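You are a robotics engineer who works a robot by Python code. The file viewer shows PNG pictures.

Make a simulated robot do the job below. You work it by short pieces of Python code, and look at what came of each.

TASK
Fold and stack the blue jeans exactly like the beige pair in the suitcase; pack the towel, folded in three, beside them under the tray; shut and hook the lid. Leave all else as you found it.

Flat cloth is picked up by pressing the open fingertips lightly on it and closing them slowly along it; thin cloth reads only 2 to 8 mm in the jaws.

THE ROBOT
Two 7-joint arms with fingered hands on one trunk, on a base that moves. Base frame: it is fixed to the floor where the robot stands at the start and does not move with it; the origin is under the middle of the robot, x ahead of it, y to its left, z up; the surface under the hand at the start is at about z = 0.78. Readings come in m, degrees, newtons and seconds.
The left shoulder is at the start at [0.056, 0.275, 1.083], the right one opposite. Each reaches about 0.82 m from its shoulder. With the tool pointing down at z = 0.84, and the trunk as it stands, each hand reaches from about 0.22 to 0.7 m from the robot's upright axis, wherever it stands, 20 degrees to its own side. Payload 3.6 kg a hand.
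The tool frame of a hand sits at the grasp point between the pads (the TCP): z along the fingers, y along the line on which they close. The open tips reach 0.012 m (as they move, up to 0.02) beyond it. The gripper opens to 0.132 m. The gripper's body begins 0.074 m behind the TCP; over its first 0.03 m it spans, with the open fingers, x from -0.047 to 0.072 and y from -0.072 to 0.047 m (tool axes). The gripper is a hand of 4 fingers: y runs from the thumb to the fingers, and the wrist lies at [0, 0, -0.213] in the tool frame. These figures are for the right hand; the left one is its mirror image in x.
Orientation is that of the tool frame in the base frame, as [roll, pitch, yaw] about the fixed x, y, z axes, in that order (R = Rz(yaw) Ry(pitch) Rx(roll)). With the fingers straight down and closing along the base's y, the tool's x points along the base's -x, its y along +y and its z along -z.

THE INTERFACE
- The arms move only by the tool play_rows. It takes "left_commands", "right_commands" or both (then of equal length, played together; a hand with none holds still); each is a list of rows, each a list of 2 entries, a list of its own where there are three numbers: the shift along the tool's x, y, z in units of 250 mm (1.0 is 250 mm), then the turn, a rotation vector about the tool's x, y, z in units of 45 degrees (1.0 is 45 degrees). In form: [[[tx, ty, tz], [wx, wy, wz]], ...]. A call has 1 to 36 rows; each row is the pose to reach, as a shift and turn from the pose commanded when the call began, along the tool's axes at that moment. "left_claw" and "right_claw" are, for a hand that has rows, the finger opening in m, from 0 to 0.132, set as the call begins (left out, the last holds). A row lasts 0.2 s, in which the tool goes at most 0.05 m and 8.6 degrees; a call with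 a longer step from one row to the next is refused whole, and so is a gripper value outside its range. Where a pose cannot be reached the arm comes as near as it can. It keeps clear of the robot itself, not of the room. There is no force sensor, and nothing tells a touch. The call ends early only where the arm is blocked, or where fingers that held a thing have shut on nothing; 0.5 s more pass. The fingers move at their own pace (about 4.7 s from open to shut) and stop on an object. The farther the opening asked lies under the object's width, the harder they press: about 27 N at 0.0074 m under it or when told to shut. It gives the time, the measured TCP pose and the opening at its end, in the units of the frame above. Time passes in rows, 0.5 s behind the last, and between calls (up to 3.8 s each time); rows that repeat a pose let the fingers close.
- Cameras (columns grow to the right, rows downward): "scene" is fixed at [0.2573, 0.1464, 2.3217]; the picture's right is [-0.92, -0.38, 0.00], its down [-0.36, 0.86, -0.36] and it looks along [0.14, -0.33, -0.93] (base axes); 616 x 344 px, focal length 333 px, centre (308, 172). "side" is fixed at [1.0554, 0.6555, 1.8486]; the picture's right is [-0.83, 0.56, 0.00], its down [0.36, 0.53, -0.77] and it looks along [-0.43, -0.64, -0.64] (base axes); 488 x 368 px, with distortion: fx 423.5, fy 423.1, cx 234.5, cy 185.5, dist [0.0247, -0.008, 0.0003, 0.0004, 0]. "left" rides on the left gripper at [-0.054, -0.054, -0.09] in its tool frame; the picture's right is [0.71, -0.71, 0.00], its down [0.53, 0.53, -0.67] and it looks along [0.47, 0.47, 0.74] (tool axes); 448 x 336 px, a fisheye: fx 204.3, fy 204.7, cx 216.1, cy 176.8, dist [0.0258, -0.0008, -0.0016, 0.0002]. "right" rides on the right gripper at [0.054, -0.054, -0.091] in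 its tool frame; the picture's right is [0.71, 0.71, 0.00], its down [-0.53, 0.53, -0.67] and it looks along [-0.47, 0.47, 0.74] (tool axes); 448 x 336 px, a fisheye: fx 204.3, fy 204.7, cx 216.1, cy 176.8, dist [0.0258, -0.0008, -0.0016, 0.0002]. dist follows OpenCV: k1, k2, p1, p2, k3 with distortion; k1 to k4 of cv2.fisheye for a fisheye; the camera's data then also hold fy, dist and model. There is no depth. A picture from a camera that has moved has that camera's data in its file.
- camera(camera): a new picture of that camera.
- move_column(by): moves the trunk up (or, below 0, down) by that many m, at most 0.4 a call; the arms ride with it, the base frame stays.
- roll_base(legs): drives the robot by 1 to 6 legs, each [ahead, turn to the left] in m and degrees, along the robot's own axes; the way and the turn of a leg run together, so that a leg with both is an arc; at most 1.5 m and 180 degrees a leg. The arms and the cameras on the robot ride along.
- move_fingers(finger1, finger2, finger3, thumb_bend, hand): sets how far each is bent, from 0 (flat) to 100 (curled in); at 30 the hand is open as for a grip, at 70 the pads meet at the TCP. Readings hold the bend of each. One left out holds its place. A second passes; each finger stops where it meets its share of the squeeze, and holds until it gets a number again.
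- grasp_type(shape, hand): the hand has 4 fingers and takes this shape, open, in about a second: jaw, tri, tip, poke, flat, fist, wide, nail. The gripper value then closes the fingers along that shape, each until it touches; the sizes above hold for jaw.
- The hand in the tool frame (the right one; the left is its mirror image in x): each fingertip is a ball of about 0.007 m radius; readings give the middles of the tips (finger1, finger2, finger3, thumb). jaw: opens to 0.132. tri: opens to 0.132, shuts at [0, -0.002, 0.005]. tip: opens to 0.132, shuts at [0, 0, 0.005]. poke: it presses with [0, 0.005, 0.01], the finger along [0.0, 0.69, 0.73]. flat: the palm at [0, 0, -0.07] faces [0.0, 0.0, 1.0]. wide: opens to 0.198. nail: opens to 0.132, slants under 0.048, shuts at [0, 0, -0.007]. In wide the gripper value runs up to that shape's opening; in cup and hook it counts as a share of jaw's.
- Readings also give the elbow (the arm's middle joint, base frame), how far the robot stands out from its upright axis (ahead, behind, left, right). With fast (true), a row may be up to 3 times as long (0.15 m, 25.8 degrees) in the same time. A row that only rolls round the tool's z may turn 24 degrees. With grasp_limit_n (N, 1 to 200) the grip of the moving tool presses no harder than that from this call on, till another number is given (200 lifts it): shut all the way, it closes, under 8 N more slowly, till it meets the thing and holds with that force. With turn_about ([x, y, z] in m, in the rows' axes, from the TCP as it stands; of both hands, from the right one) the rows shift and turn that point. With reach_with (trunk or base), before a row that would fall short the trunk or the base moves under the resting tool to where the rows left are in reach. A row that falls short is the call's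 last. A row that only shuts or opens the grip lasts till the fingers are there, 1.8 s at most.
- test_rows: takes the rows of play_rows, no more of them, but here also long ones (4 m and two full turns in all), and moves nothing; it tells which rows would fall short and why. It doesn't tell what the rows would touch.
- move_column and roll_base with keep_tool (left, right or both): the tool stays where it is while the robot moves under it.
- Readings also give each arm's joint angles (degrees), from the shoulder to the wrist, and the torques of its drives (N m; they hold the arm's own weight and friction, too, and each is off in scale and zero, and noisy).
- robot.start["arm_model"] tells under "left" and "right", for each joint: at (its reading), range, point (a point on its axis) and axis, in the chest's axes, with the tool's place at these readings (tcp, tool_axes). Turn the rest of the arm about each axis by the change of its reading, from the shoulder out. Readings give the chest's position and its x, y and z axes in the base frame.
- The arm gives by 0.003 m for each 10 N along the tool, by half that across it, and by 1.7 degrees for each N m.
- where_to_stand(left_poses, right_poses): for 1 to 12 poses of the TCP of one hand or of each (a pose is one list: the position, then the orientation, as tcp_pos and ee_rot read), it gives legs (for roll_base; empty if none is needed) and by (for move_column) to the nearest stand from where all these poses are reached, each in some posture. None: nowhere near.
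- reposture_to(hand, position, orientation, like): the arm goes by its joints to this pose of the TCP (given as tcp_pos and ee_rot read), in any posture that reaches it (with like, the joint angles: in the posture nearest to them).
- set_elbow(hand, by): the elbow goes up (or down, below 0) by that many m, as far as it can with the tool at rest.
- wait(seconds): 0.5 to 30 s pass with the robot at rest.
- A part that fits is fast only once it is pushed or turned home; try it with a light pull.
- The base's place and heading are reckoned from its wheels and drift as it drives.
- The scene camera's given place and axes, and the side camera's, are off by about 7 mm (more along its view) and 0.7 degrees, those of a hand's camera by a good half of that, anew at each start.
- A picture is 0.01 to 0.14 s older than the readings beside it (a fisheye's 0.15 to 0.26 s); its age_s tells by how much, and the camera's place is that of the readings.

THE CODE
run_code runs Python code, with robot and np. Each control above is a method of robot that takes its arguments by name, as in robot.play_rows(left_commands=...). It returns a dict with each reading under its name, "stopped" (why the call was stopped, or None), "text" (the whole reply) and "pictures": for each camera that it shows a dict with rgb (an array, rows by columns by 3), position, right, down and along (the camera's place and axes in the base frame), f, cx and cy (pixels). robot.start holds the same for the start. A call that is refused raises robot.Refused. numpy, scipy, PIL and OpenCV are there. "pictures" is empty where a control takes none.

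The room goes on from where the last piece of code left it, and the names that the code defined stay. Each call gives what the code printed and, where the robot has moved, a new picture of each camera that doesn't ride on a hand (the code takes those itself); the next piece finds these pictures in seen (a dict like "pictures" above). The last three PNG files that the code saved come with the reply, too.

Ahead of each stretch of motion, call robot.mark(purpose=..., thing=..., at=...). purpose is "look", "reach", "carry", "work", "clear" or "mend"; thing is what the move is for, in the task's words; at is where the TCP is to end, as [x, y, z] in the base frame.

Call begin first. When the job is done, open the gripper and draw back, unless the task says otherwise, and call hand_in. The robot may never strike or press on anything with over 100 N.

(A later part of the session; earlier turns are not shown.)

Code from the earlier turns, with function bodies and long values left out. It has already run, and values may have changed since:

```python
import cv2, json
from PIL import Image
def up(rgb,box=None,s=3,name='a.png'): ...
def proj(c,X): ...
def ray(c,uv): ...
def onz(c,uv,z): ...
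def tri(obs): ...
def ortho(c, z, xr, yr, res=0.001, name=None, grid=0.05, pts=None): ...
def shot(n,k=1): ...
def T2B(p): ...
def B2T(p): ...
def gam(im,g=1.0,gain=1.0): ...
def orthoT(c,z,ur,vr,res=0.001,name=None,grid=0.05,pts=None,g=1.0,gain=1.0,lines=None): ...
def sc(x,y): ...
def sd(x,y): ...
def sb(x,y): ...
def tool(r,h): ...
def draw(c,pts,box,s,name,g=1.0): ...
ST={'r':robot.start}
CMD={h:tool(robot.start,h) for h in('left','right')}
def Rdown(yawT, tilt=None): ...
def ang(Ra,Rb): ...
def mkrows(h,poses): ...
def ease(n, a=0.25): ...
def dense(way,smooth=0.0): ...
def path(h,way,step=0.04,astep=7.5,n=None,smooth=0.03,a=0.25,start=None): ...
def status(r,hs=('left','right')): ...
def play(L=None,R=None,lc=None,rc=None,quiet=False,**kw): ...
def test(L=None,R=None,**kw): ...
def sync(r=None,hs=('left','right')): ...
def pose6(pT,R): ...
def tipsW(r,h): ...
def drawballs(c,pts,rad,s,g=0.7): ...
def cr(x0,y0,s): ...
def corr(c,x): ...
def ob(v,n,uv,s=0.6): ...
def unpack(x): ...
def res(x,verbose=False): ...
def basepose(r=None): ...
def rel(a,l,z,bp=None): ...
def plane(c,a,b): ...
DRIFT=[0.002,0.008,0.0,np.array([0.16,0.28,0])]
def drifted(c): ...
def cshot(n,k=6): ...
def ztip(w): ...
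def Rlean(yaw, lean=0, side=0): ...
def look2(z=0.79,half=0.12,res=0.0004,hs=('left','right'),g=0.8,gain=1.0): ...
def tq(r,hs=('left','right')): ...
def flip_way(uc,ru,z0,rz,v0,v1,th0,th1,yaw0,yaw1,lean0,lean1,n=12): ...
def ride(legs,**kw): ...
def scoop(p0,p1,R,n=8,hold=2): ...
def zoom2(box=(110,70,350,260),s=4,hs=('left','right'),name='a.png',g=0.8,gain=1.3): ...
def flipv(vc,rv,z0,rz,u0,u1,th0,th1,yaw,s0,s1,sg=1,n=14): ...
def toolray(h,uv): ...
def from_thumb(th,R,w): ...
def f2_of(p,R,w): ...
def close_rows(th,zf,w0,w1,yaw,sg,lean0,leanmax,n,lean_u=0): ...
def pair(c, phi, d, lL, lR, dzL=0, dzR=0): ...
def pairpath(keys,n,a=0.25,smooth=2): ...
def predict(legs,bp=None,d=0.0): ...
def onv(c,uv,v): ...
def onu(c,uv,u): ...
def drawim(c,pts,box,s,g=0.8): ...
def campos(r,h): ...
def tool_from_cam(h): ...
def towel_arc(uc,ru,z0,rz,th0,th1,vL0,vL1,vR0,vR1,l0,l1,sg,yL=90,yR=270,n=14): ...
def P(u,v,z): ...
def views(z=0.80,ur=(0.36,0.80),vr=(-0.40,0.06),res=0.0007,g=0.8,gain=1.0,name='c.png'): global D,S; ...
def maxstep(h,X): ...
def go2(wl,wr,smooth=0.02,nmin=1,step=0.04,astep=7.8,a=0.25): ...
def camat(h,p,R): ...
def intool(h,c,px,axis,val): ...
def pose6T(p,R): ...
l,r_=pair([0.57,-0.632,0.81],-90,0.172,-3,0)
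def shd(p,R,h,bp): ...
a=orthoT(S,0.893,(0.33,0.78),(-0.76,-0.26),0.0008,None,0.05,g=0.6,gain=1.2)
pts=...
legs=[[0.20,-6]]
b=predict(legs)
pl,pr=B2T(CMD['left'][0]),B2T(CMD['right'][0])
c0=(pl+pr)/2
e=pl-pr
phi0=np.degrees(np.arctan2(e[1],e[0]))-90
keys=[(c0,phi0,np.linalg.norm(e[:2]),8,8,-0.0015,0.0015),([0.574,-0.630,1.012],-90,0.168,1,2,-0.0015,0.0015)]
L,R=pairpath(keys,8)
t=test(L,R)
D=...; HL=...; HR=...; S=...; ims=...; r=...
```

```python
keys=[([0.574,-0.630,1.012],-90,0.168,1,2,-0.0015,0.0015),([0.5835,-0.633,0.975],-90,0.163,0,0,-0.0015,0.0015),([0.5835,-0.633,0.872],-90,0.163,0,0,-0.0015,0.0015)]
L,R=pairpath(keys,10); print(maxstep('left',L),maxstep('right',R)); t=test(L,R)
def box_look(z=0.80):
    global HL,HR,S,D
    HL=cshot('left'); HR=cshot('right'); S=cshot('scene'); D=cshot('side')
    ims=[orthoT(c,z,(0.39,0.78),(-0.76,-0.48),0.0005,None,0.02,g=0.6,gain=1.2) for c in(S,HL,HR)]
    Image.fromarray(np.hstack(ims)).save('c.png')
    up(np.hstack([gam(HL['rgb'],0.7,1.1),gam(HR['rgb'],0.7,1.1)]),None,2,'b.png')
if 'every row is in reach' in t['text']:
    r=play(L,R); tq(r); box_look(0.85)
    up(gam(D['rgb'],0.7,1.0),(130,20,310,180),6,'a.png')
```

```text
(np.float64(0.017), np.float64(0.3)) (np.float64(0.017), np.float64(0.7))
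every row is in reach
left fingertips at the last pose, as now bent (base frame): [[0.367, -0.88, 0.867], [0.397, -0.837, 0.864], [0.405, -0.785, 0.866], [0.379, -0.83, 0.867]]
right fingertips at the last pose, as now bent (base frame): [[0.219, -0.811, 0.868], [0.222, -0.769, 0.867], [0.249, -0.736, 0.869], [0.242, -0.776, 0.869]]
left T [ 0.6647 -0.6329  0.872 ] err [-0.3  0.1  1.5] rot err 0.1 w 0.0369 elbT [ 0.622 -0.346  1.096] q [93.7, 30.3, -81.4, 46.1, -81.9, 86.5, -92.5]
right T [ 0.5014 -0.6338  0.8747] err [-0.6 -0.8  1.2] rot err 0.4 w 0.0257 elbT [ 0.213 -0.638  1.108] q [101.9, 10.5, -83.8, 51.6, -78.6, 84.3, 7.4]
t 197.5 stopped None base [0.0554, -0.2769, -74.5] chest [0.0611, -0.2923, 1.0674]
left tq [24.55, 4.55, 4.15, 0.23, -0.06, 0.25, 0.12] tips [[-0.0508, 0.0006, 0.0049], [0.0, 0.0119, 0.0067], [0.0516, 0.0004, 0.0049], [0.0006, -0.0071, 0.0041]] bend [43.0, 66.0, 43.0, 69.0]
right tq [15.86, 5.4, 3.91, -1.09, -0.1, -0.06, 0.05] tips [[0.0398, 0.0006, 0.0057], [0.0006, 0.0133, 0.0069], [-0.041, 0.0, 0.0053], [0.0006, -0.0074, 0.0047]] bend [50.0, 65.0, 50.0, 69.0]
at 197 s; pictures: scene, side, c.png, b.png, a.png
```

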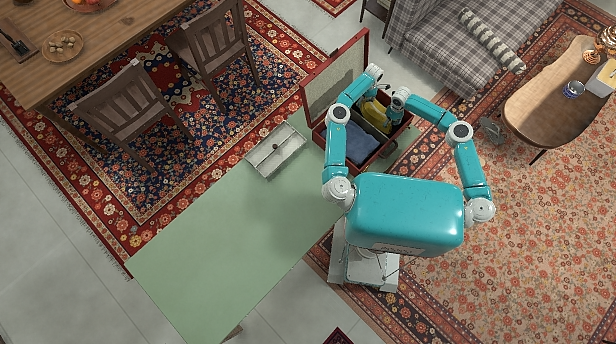

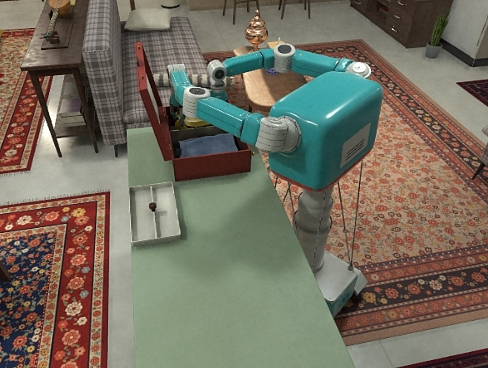

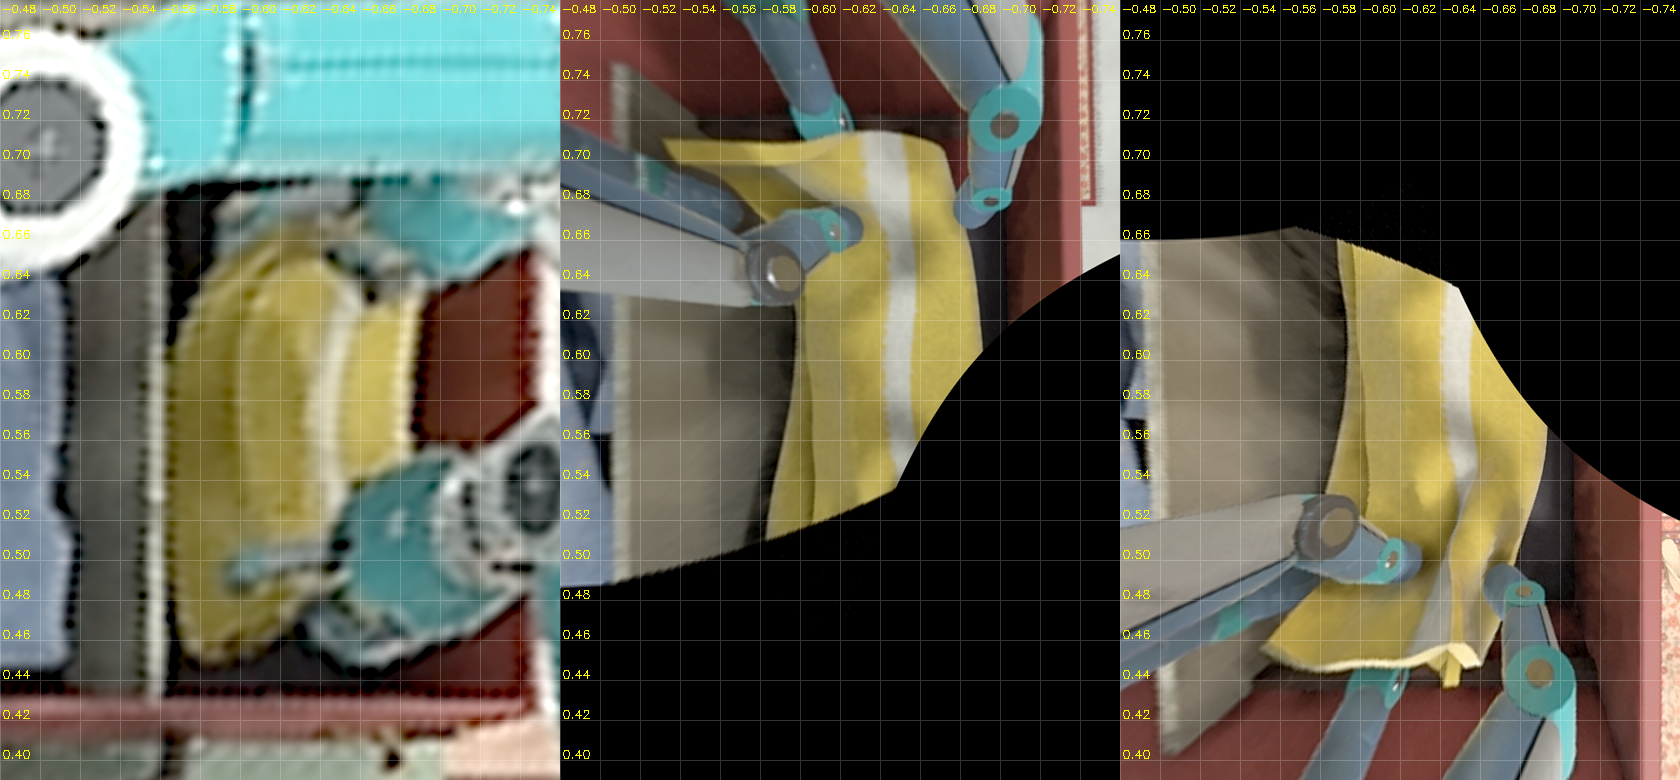

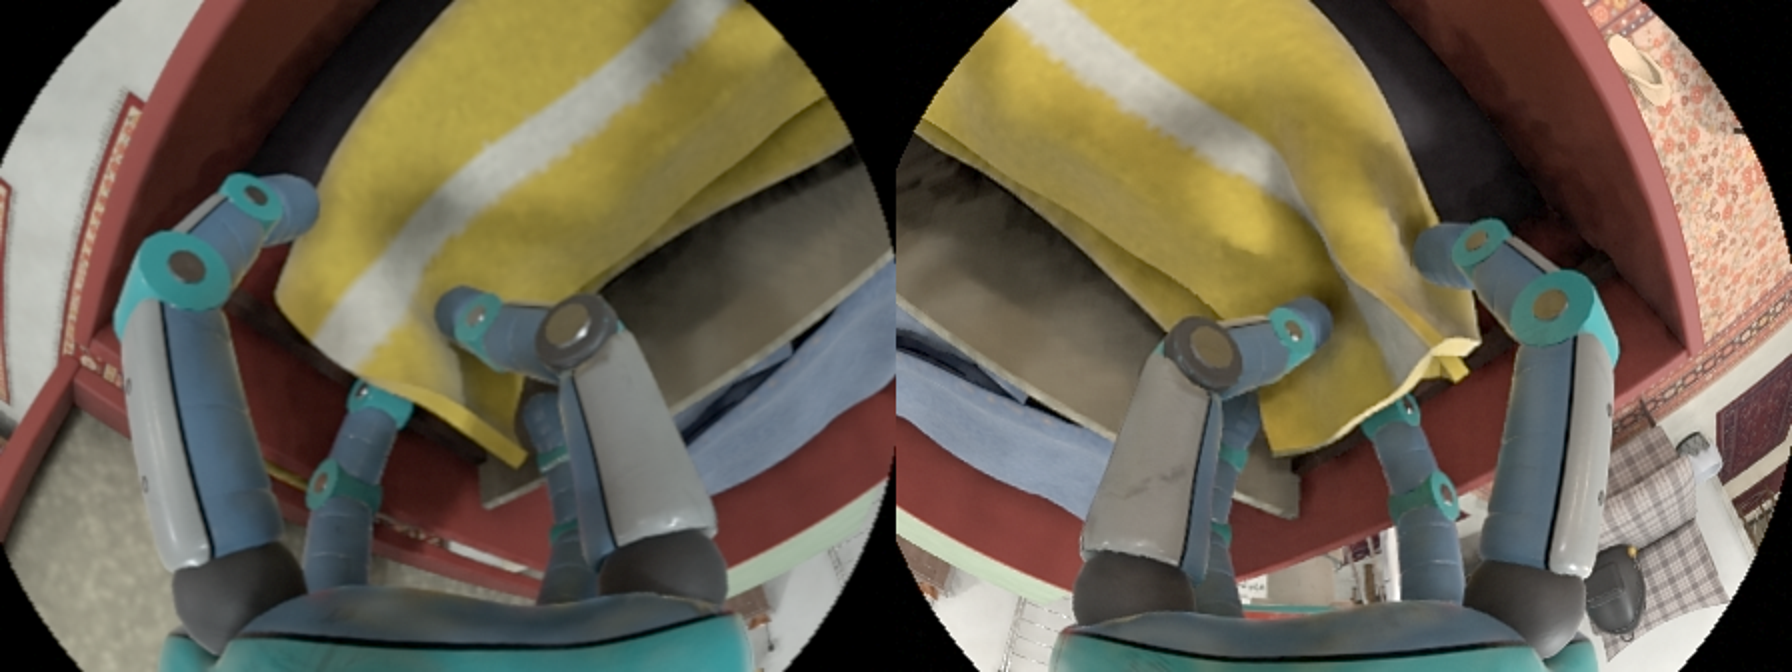

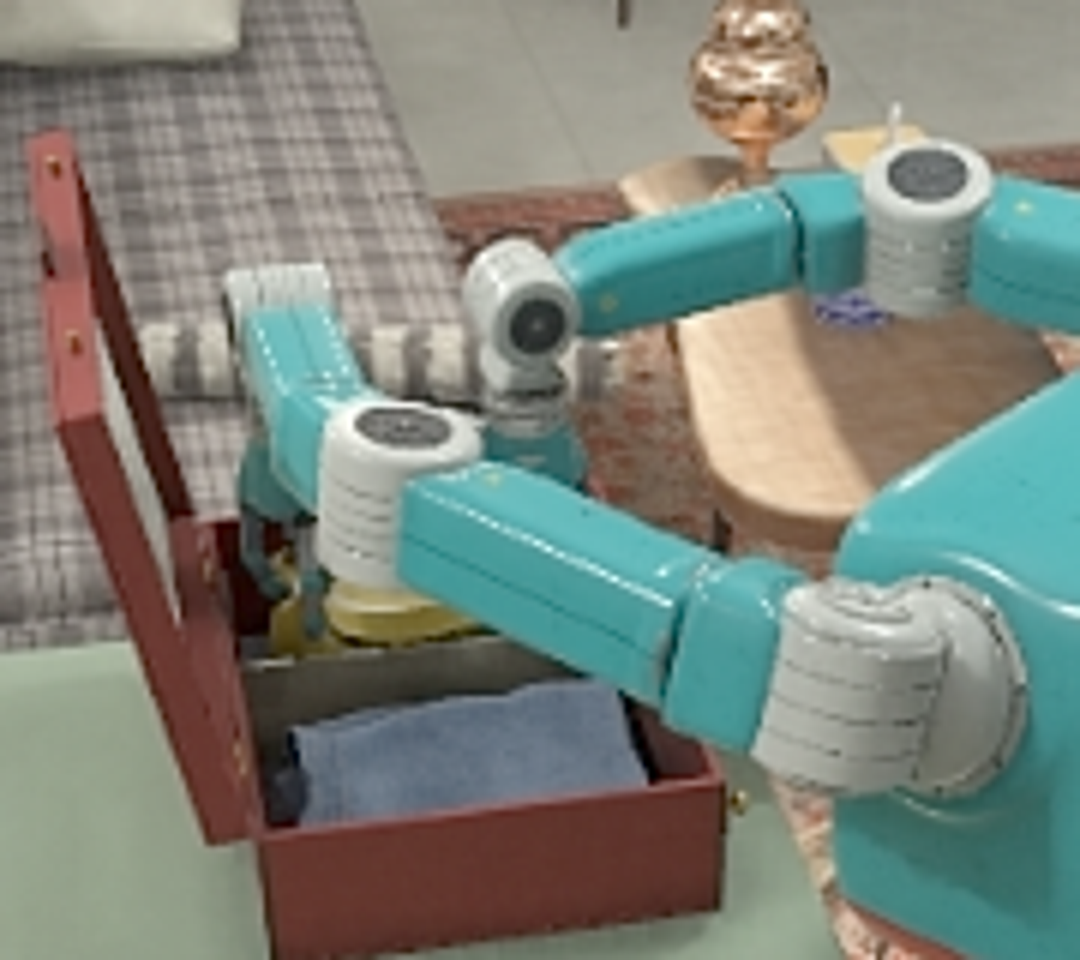

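```python
r=robot.move_fingers(finger1=37,finger3=39,hand='right'); r=robot.move_fingers(finger1=36,finger3=39,hand='left'); ST['r']=r
keys=[([0.5835,-0.633,0.872],-90,0.163,0,0,-0.0015,0.0015),([0.581,-0.633,0.85],-90,0.163,0,0,-0.0015,0.0015),([0.581,-0.633,0.8155],-90,0.163,0,0,-0.0015,0.0015)]
L,R=pairpath(keys,8)
r=play(L,R); tq(r); box_look(0.805)
```

```text
left T [ 0.6617 -0.6336  0.8152] err [-0.8 -0.6  1.2] rot err 0.0 w 0.0483 elbT [ 0.619 -0.349  1.065] q [89.0, 27.8, -82.7, 44.7, -83.8, 81.4, -92.7]
right T [ 0.4986 -0.6343  0.8181] err [-0.9 -1.3  1.1] rot err 0.2 w 0.0463 elbT [ 0.213 -0.639  1.076] q [96.9, 8.7, -86.4, 51.0, -81.2, 79.6, 7.0]
t 201.2 stopped None base [0.0554, -0.2769, -74.5] chest [0.0612, -0.2921, 1.0674]
left tq [23.85, 4.44, 3.83, 1.16, 0.01, 0.24, 0.18] tips [[-0.0631, -0.0002, 0.006], [0.0, 0.0119, 0.0067], [0.0581, 0.0003, 0.0048], [0.0006, -0.0071, 0.0041]] bend [36.0, 66.0, 39.0, 69.0]
right tq [16.1, 4.38, 3.8, -1.19, -0.18, -0.18, 0.0] tips [[0.0603, 0.0001, 0.005], [0.0, 0.0137, 0.0062], [-0.0577, -0.0005, 0.0052], [0.0006, -0.0074, 0.0047]] bend [37.0, 65.0, 39.0, 69.0]
at 201 s; pictures: scene, side, c.png, b.png
```

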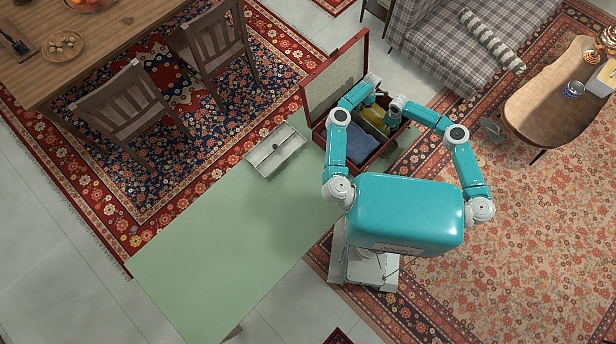

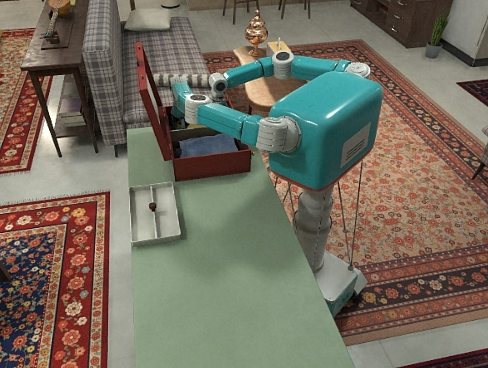

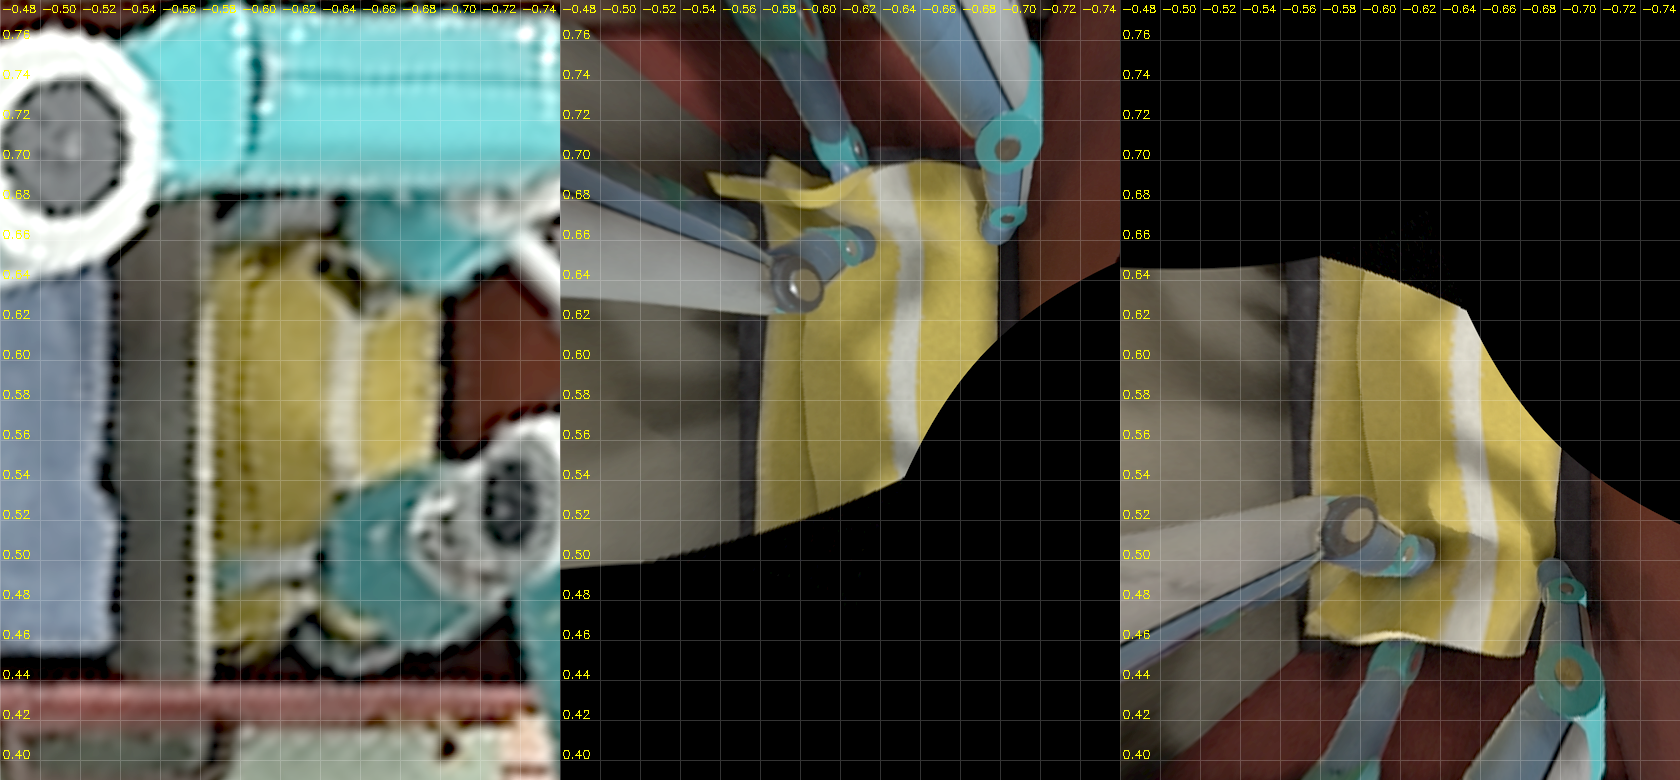

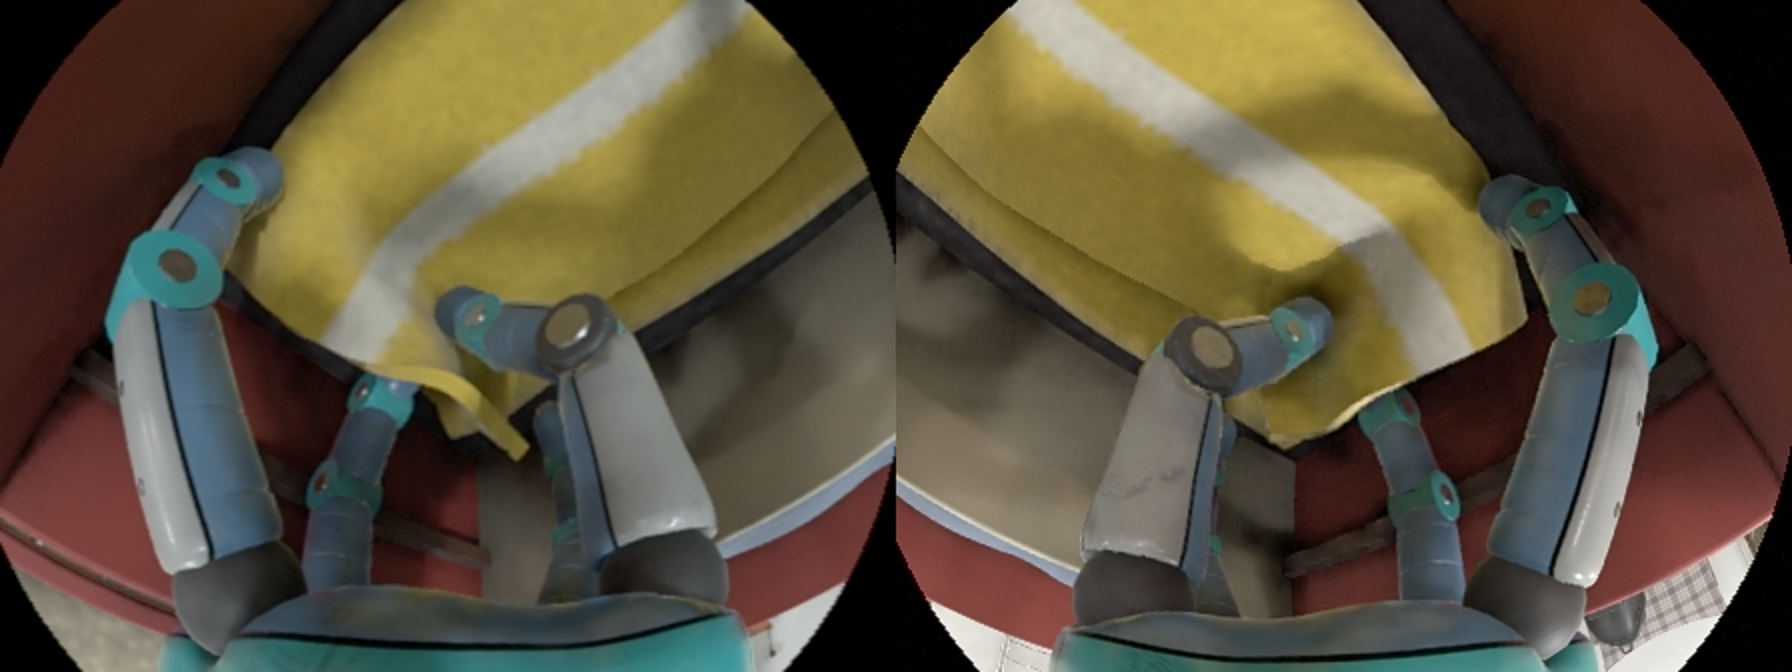

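```python
robot.mark(purpose='clear',thing='towel',at=list(P(0.66,-0.633,0.86)))
r=robot.move_fingers(thumb_bend=61,finger2=61,hand='left'); r=robot.move_fingers(thumb_bend=61,finger2=61,hand='right'); ST['r']=r; tq(r)
zoom2(box=(20,0,430,300),s=2.3,name='a.png',g=0.7,gain=1.1)
keys=[([0.581,-0.633,0.8155],-90,0.163,0,0,-0.0015,0.0015),([0.581,-0.633,0.845],-90,0.165,0,0,-0.0015,0.0015)]
L,R=pairpath(keys,5)
r=play(L,R); tq(r); box_look(0.805)
```

```text
left tq [24.37, 5.11, 4.85, 0.98, 0.02, 0.28, 0.17] tips [[-0.0631, -0.0002, 0.006], [-0.0001, 0.0205, 0.0051], [0.0581, 0.0003, 0.0048], [0.0002, -0.021, 0.0047]] bend [36.0, 61.0, 39.0, 61.0]
right tq [15.89, 4.94, 3.5, -1.06, 0.16, 1.06, 0.0] tips [[0.0603, 0.0001, 0.005], [-0.0002, 0.0214, 0.0043], [-0.0577, -0.0005, 0.0052], [0.0001, -0.0209, 0.0043]] bend [37.0, 62.0, 39.0, 61.0]
left T [ 0.6637 -0.6331  0.8445] err [ 0.2 -0.1  1. ] rot err 0.1 w 0.0515 elbT [ 0.622 -0.347  1.081] q [91.3, 29.3, -81.9, 45.9, -82.9, 84.0, -92.4]
right T [ 0.4978 -0.6339  0.8472] err [-0.7 -0.9  0.7] rot err 0.3 w 0.0494 elbT [ 0.21  -0.643  1.094] q [99.5, 10.4, -85.1, 53.0, -80.0, 81.9, 7.7]
t 205.2 stopped None base [0.0554, -0.2769, -74.5] chest [0.0611, -0.2919, 1.0674]
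left tq [24.63, 3.92, 4.94, 0.34, -0.01, 0.34, 0.11] tips [[-0.0631, -0.0002, 0.006], [-0.0001, 0.0205, 0.0051], [0.0581, 0.0003, 0.0048], [0.0002, -0.021, 0.0047]] bend [36.0, 61.0, 39.0, 61.0]
right tq [15.7, 5.06, 4.19, -1.11, -0.07, -0.06, 0.01] tips [[0.0603, 0.0001, 0.005], [-0.0007, 0.022, 0.0048], [-0.0577, -0.0005, 0.0052], [0.0001, -0.0209, 0.0043]] bend [37.0, 61.0, 39.0, 61.0]
at 205 s; pictures: scene, side, a.png, c.png, b.png
```

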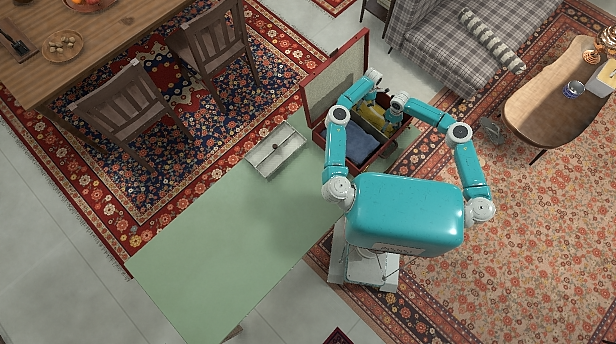

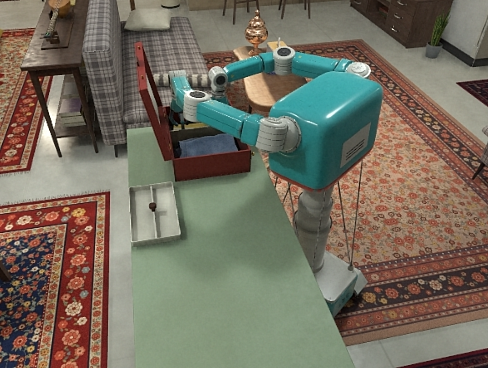

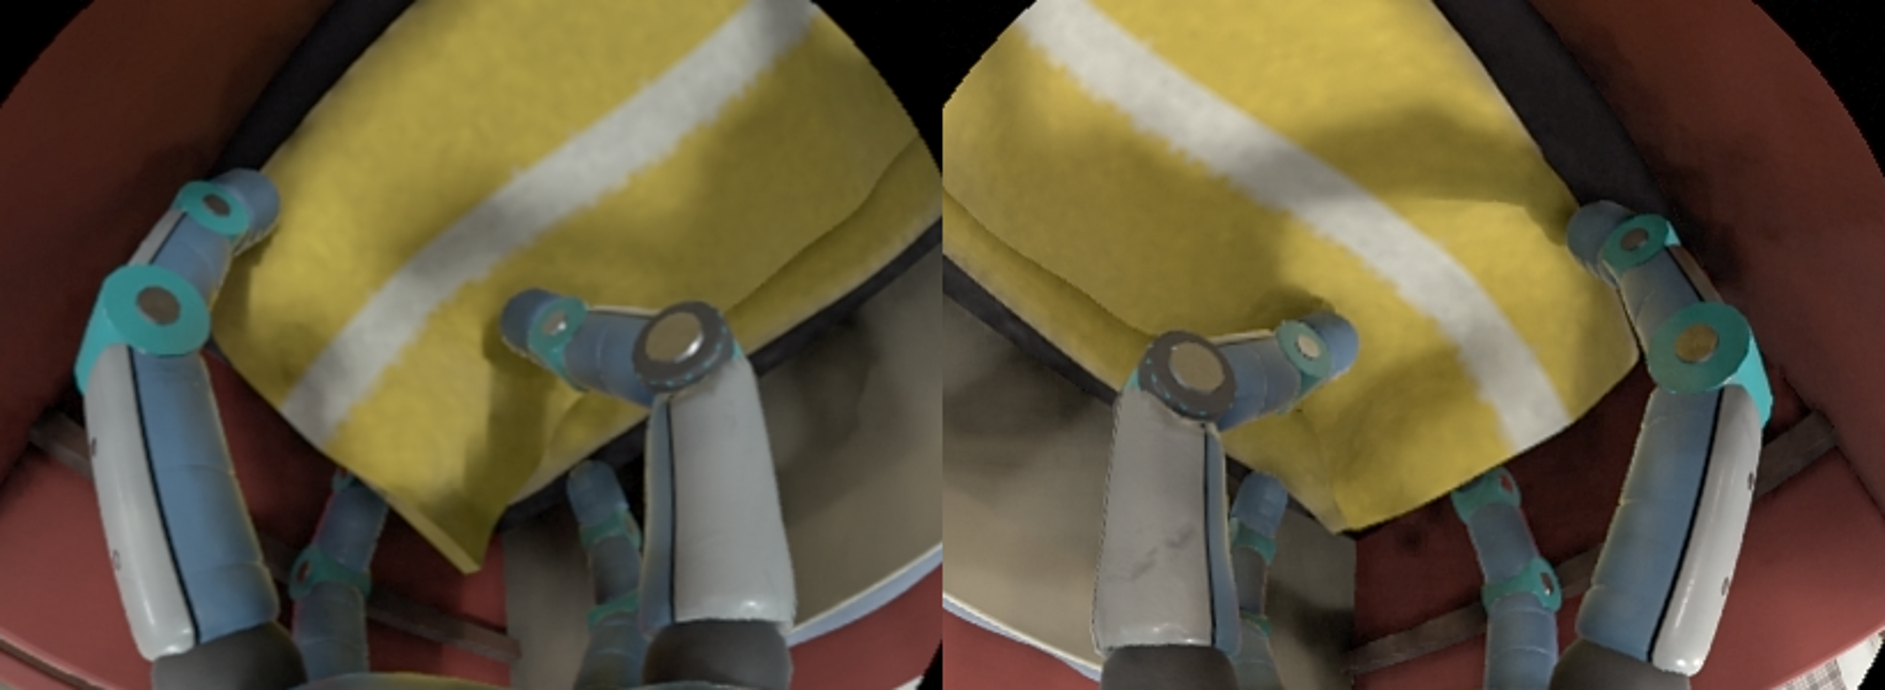

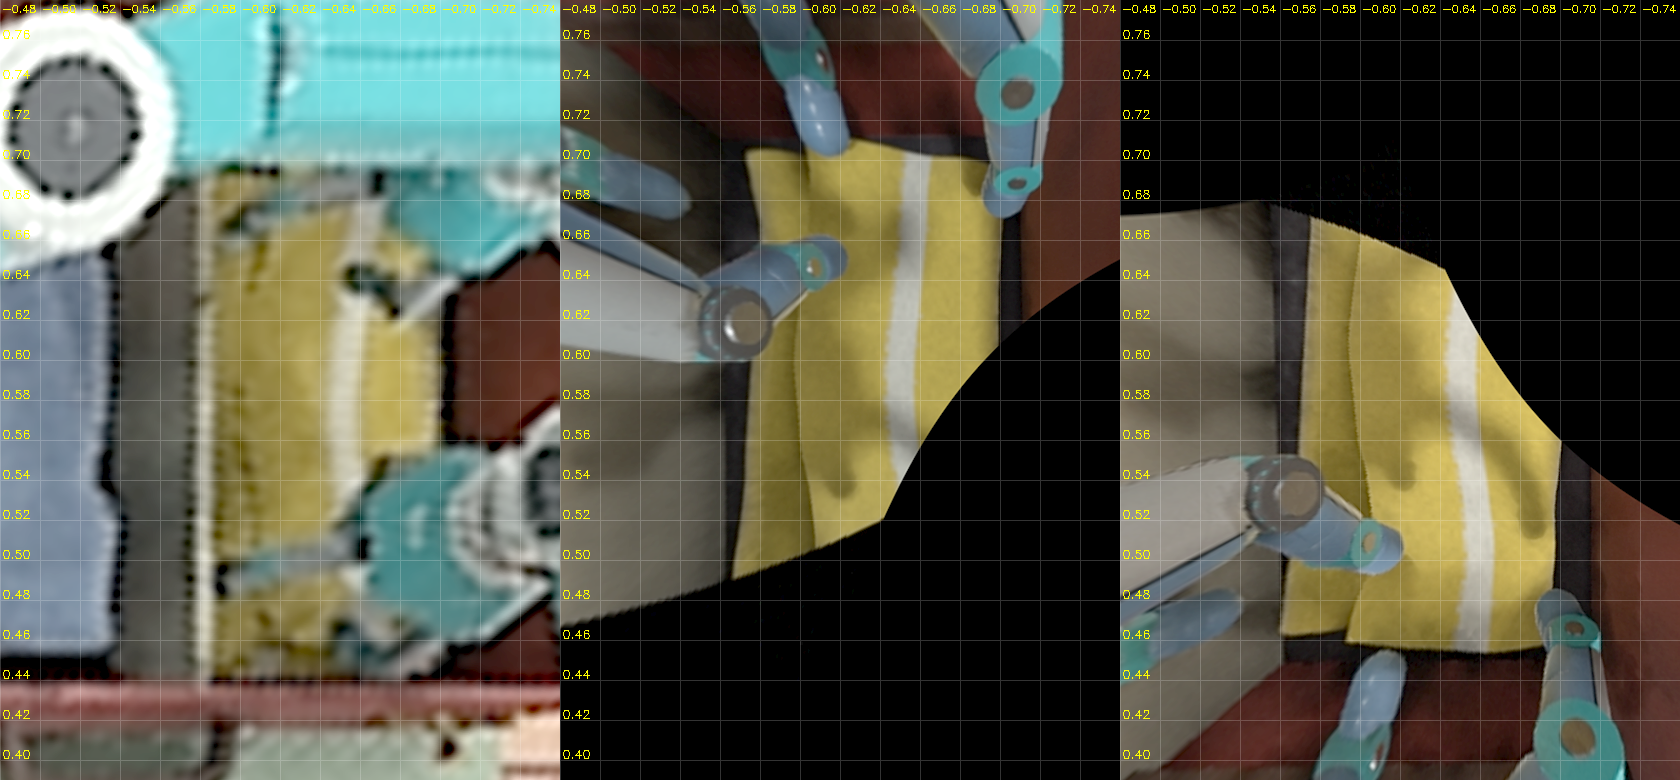

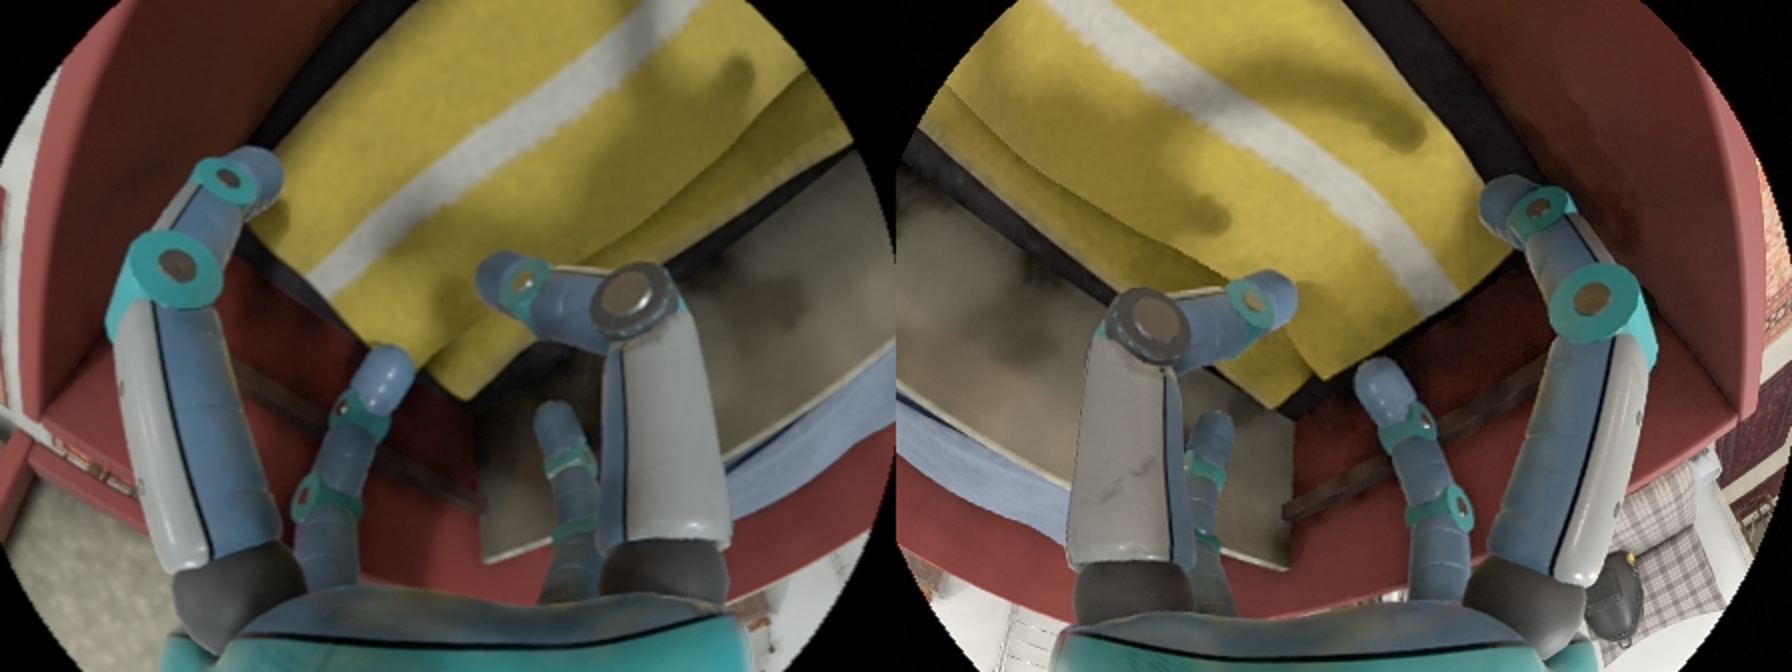

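```python
DRIFT[0]=0.034; DRIFT[1]=-0.004
am=robot.start['arm_model']['left']
print([j['range'] for j in am['joints']] if 'joints' in am else am)
S=cshot('scene'); D=cshot('side')
a=orthoT(S,0.807,(0.70,0.96),(-0.36,0.04),0.0005,None,0.02,g=1.3); b=orthoT(D,0.807,(0.70,0.96),(-0.36,0.04),0.0005,None,0.02,g=1.3)
Image.fromarray(np.hstack([a,b])).save('c.png')
up(gam(D['rgb'],0.9,1.0),(120,170,195,255),10,'a.png')
```

```text
{'at': [102.68, 29.88, -67.25, 94.45, -78.11, 97.57, -3.04], 'range': [[-66.0, 170.0], [-23.0, 147.0], [-147.0, 147.0], [2.0, 144.0], [-164.0, 164.0], [-115.0, 115.0], [-172.0, 172.0]], 'point': [[0.0098, 0.1993, 0.001], [0.0291, 0.2598, 0.0255], [0.1179, 0.2732, 0.0518], [0.3285, 0.2759, 0.1167], [0.3599, 0.1862, 0.1345], [0.3675, -0.0085, 0.1545], [0.3722, -0.0066, 0.0997]], 'axis': [[0.0039, -0.951, -0.3092], [-0.2281, -0.3019, 0.9257], [-0.949, -0.1437, -0.2807], [0.2945, -0.086, -0.9518], [-0.0387, 0.9941, -0.1018], [0.9951, 0.0477, 0.0872], [-0.0856, -0.0338, 0.9958]], 'slides': [False, False, False, False, False, False, False], 'tcp': [0.3857, -0.0013, -0.0575], 'tool_axes': [[-0.9963, 0.0053, -0.0855], [0.0024, 0.9994, 0.0342], [0.0856, 0.0338, -0.9958]]}
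at 205 s; pictures: c.png, a.png
```

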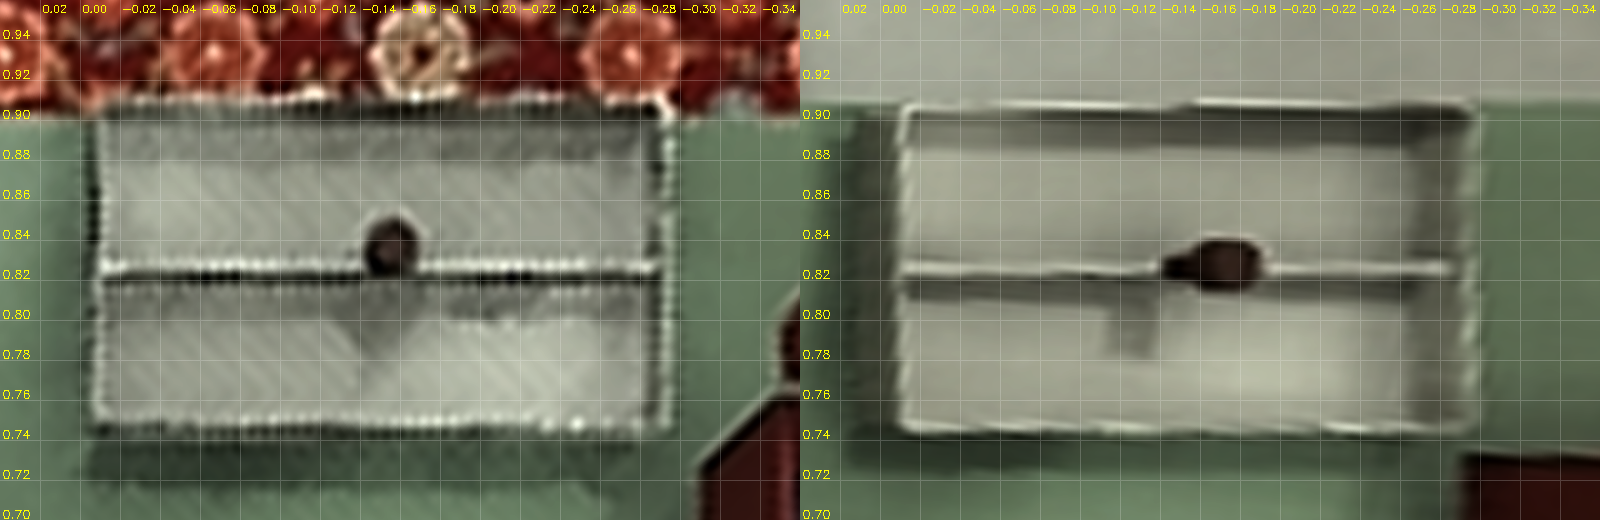

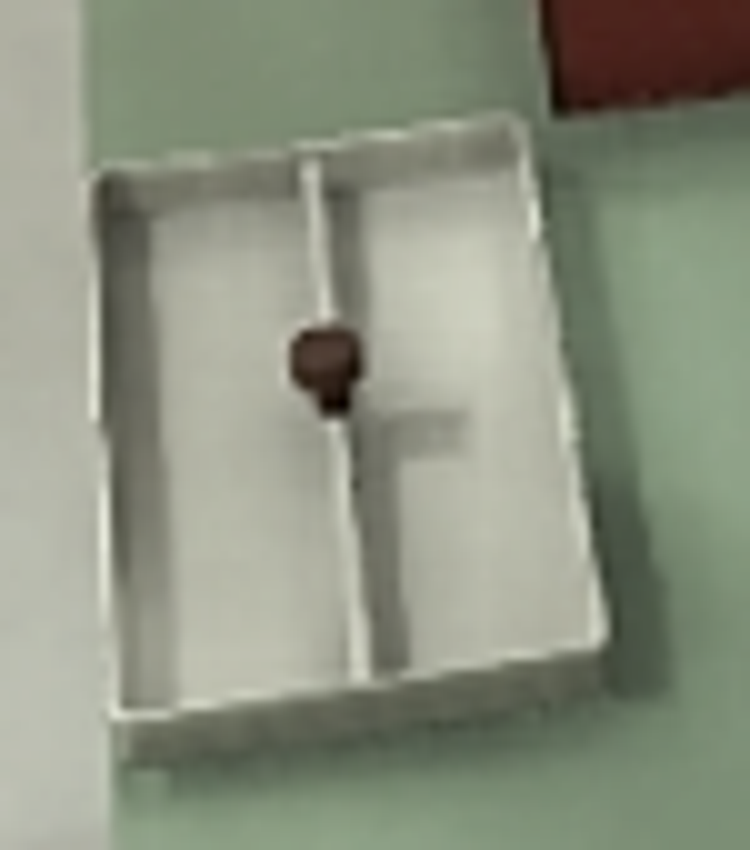

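```python
wl=[(P(0.662,-0.633,0.925),Rlean(-90,0)),(P(0.64,-0.56,0.965),Rlean(-85,0)),(P(0.635,-0.40,0.97),Rlean(-65,0)),(P(0.665,-0.225,0.96),Rlean(-35,0)),(P(0.79,-0.16,0.925),Rlean(-5,0)),(P(0.827,-0.152,0.885),Rlean(0,0))]
wr=[(P(0.499,-0.633,0.93),Rlean(90,0)),(P(0.44,-0.66,0.965),Rlean(65,-3)),(P(0.33,-0.69,0.95),Rlean(0,-18))]
L=path('left',wl,smooth=0.04); print(len(L))
R=path('right',wr,n=max(len(L)-2,len(path('right',wr,smooth=0.04))),smooth=0.04); print(len(R),maxstep('left',L),maxstep('right',R))
t=test(L,R)
for i in range(0,len(L),2): print(i,B2T(L[i][0]).round(3),B2T(R[min(i,len(R)-1)][0]).round(3))
```

```text
21
19 (np.float64(0.039), np.float64(7.3)) (np.float64(0.028), np.float64(6.5))
every row is in reach
left fingertips at the last pose, as now bent (base frame): [[0.772, -0.467, 0.879], [0.721, -0.425, 0.879], [0.659, -0.423, 0.879], [0.705, -0.464, 0.88]]
right fingertips at the last pose, as now bent (base frame): [[0.001, -0.743, 0.927], [0.063, -0.743, 0.946], [0.106, -0.784, 0.964], [0.047, -0.783, 0.946]]
0 [ 0.663 -0.633  0.857] [ 0.499 -0.633  0.859]
2 [ 0.661 -0.63   0.906] [ 0.498 -0.633  0.905]
4 [ 0.646 -0.578  0.954] [ 0.477 -0.643  0.943]
6 [ 0.638 -0.502  0.967] [ 0.447 -0.657  0.96 ]
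8 [ 0.636 -0.424  0.969] [ 0.423 -0.665  0.963]
10 [ 0.644 -0.347  0.967] [ 0.402 -0.67   0.96 ]
12 [ 0.657 -0.27   0.963] [ 0.38  -0.676  0.957]
14 [ 0.693 -0.211  0.952] [ 0.359 -0.682  0.954]
16 [ 0.754 -0.179  0.935] [ 0.34  -0.687  0.951]
18 [ 0.803 -0.157  0.909] [ 0.33 -0.69  0.95]
20 [ 0.827 -0.152  0.885] [ 0.33 -0.69  0.95]
at 205 s; pictures: scene, side
```

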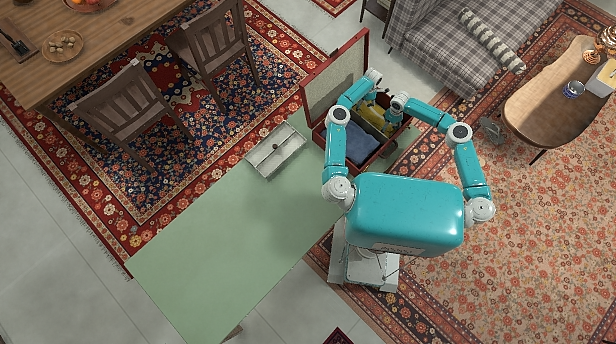

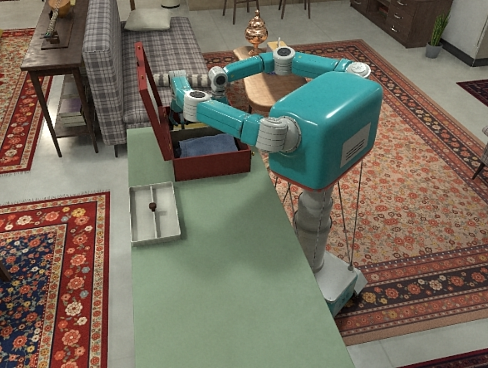

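```python
robot.mark(purpose='reach',thing='tray knob',at=list(P(0.827,-0.152,0.828)))
r=play(L,R)
r=robot.grasp_type(shape='jaw',hand='left'); ST['r']=r
HL=cshot('left'); HR=cshot('right'); S=cshot('scene')
up(np.hstack([gam(HL['rgb'],0.8,1.0),gam(HR['rgb'],0.7,1.1)]),None,2,'b.png')
orthoT(HL,0.807,(0.70,0.96),(-0.34,0.04),0.0004,'a.png',0.02,g=1.0)
ims=[orthoT(c,0.805,(0.39,0.78),(-0.76,-0.28),0.0006,None,0.05,g=0.6,gain=1.2) for c in(S,HR)]
Image.fromarray(np.hstack(ims)).save('c.png')
```

```text
left T [ 0.8265 -0.1521  0.8848] err [-0.5 -0.1 -0.2] rot err 0.4 w 0.0515 elbT [0.65  0.064 1.17 ] q [80.3, 114.0, -91.8, 103.2, -73.8, 73.2, -33.8]
right T [ 0.3288 -0.6904  0.9515] err [-1.2 -0.4  1.5] rot err 0.1 w 0.0494 elbT [-0.021 -0.745  1.176] q [101.9, 60.7, -83.1, 110.9, -79.6, 66.0, 108.0]
t 209.9 stopped None base [0.0554, -0.2769, -74.5] chest [0.0611, -0.2915, 1.067]
at 211 s; pictures: scene, side, b.png, a.png, c.png
```

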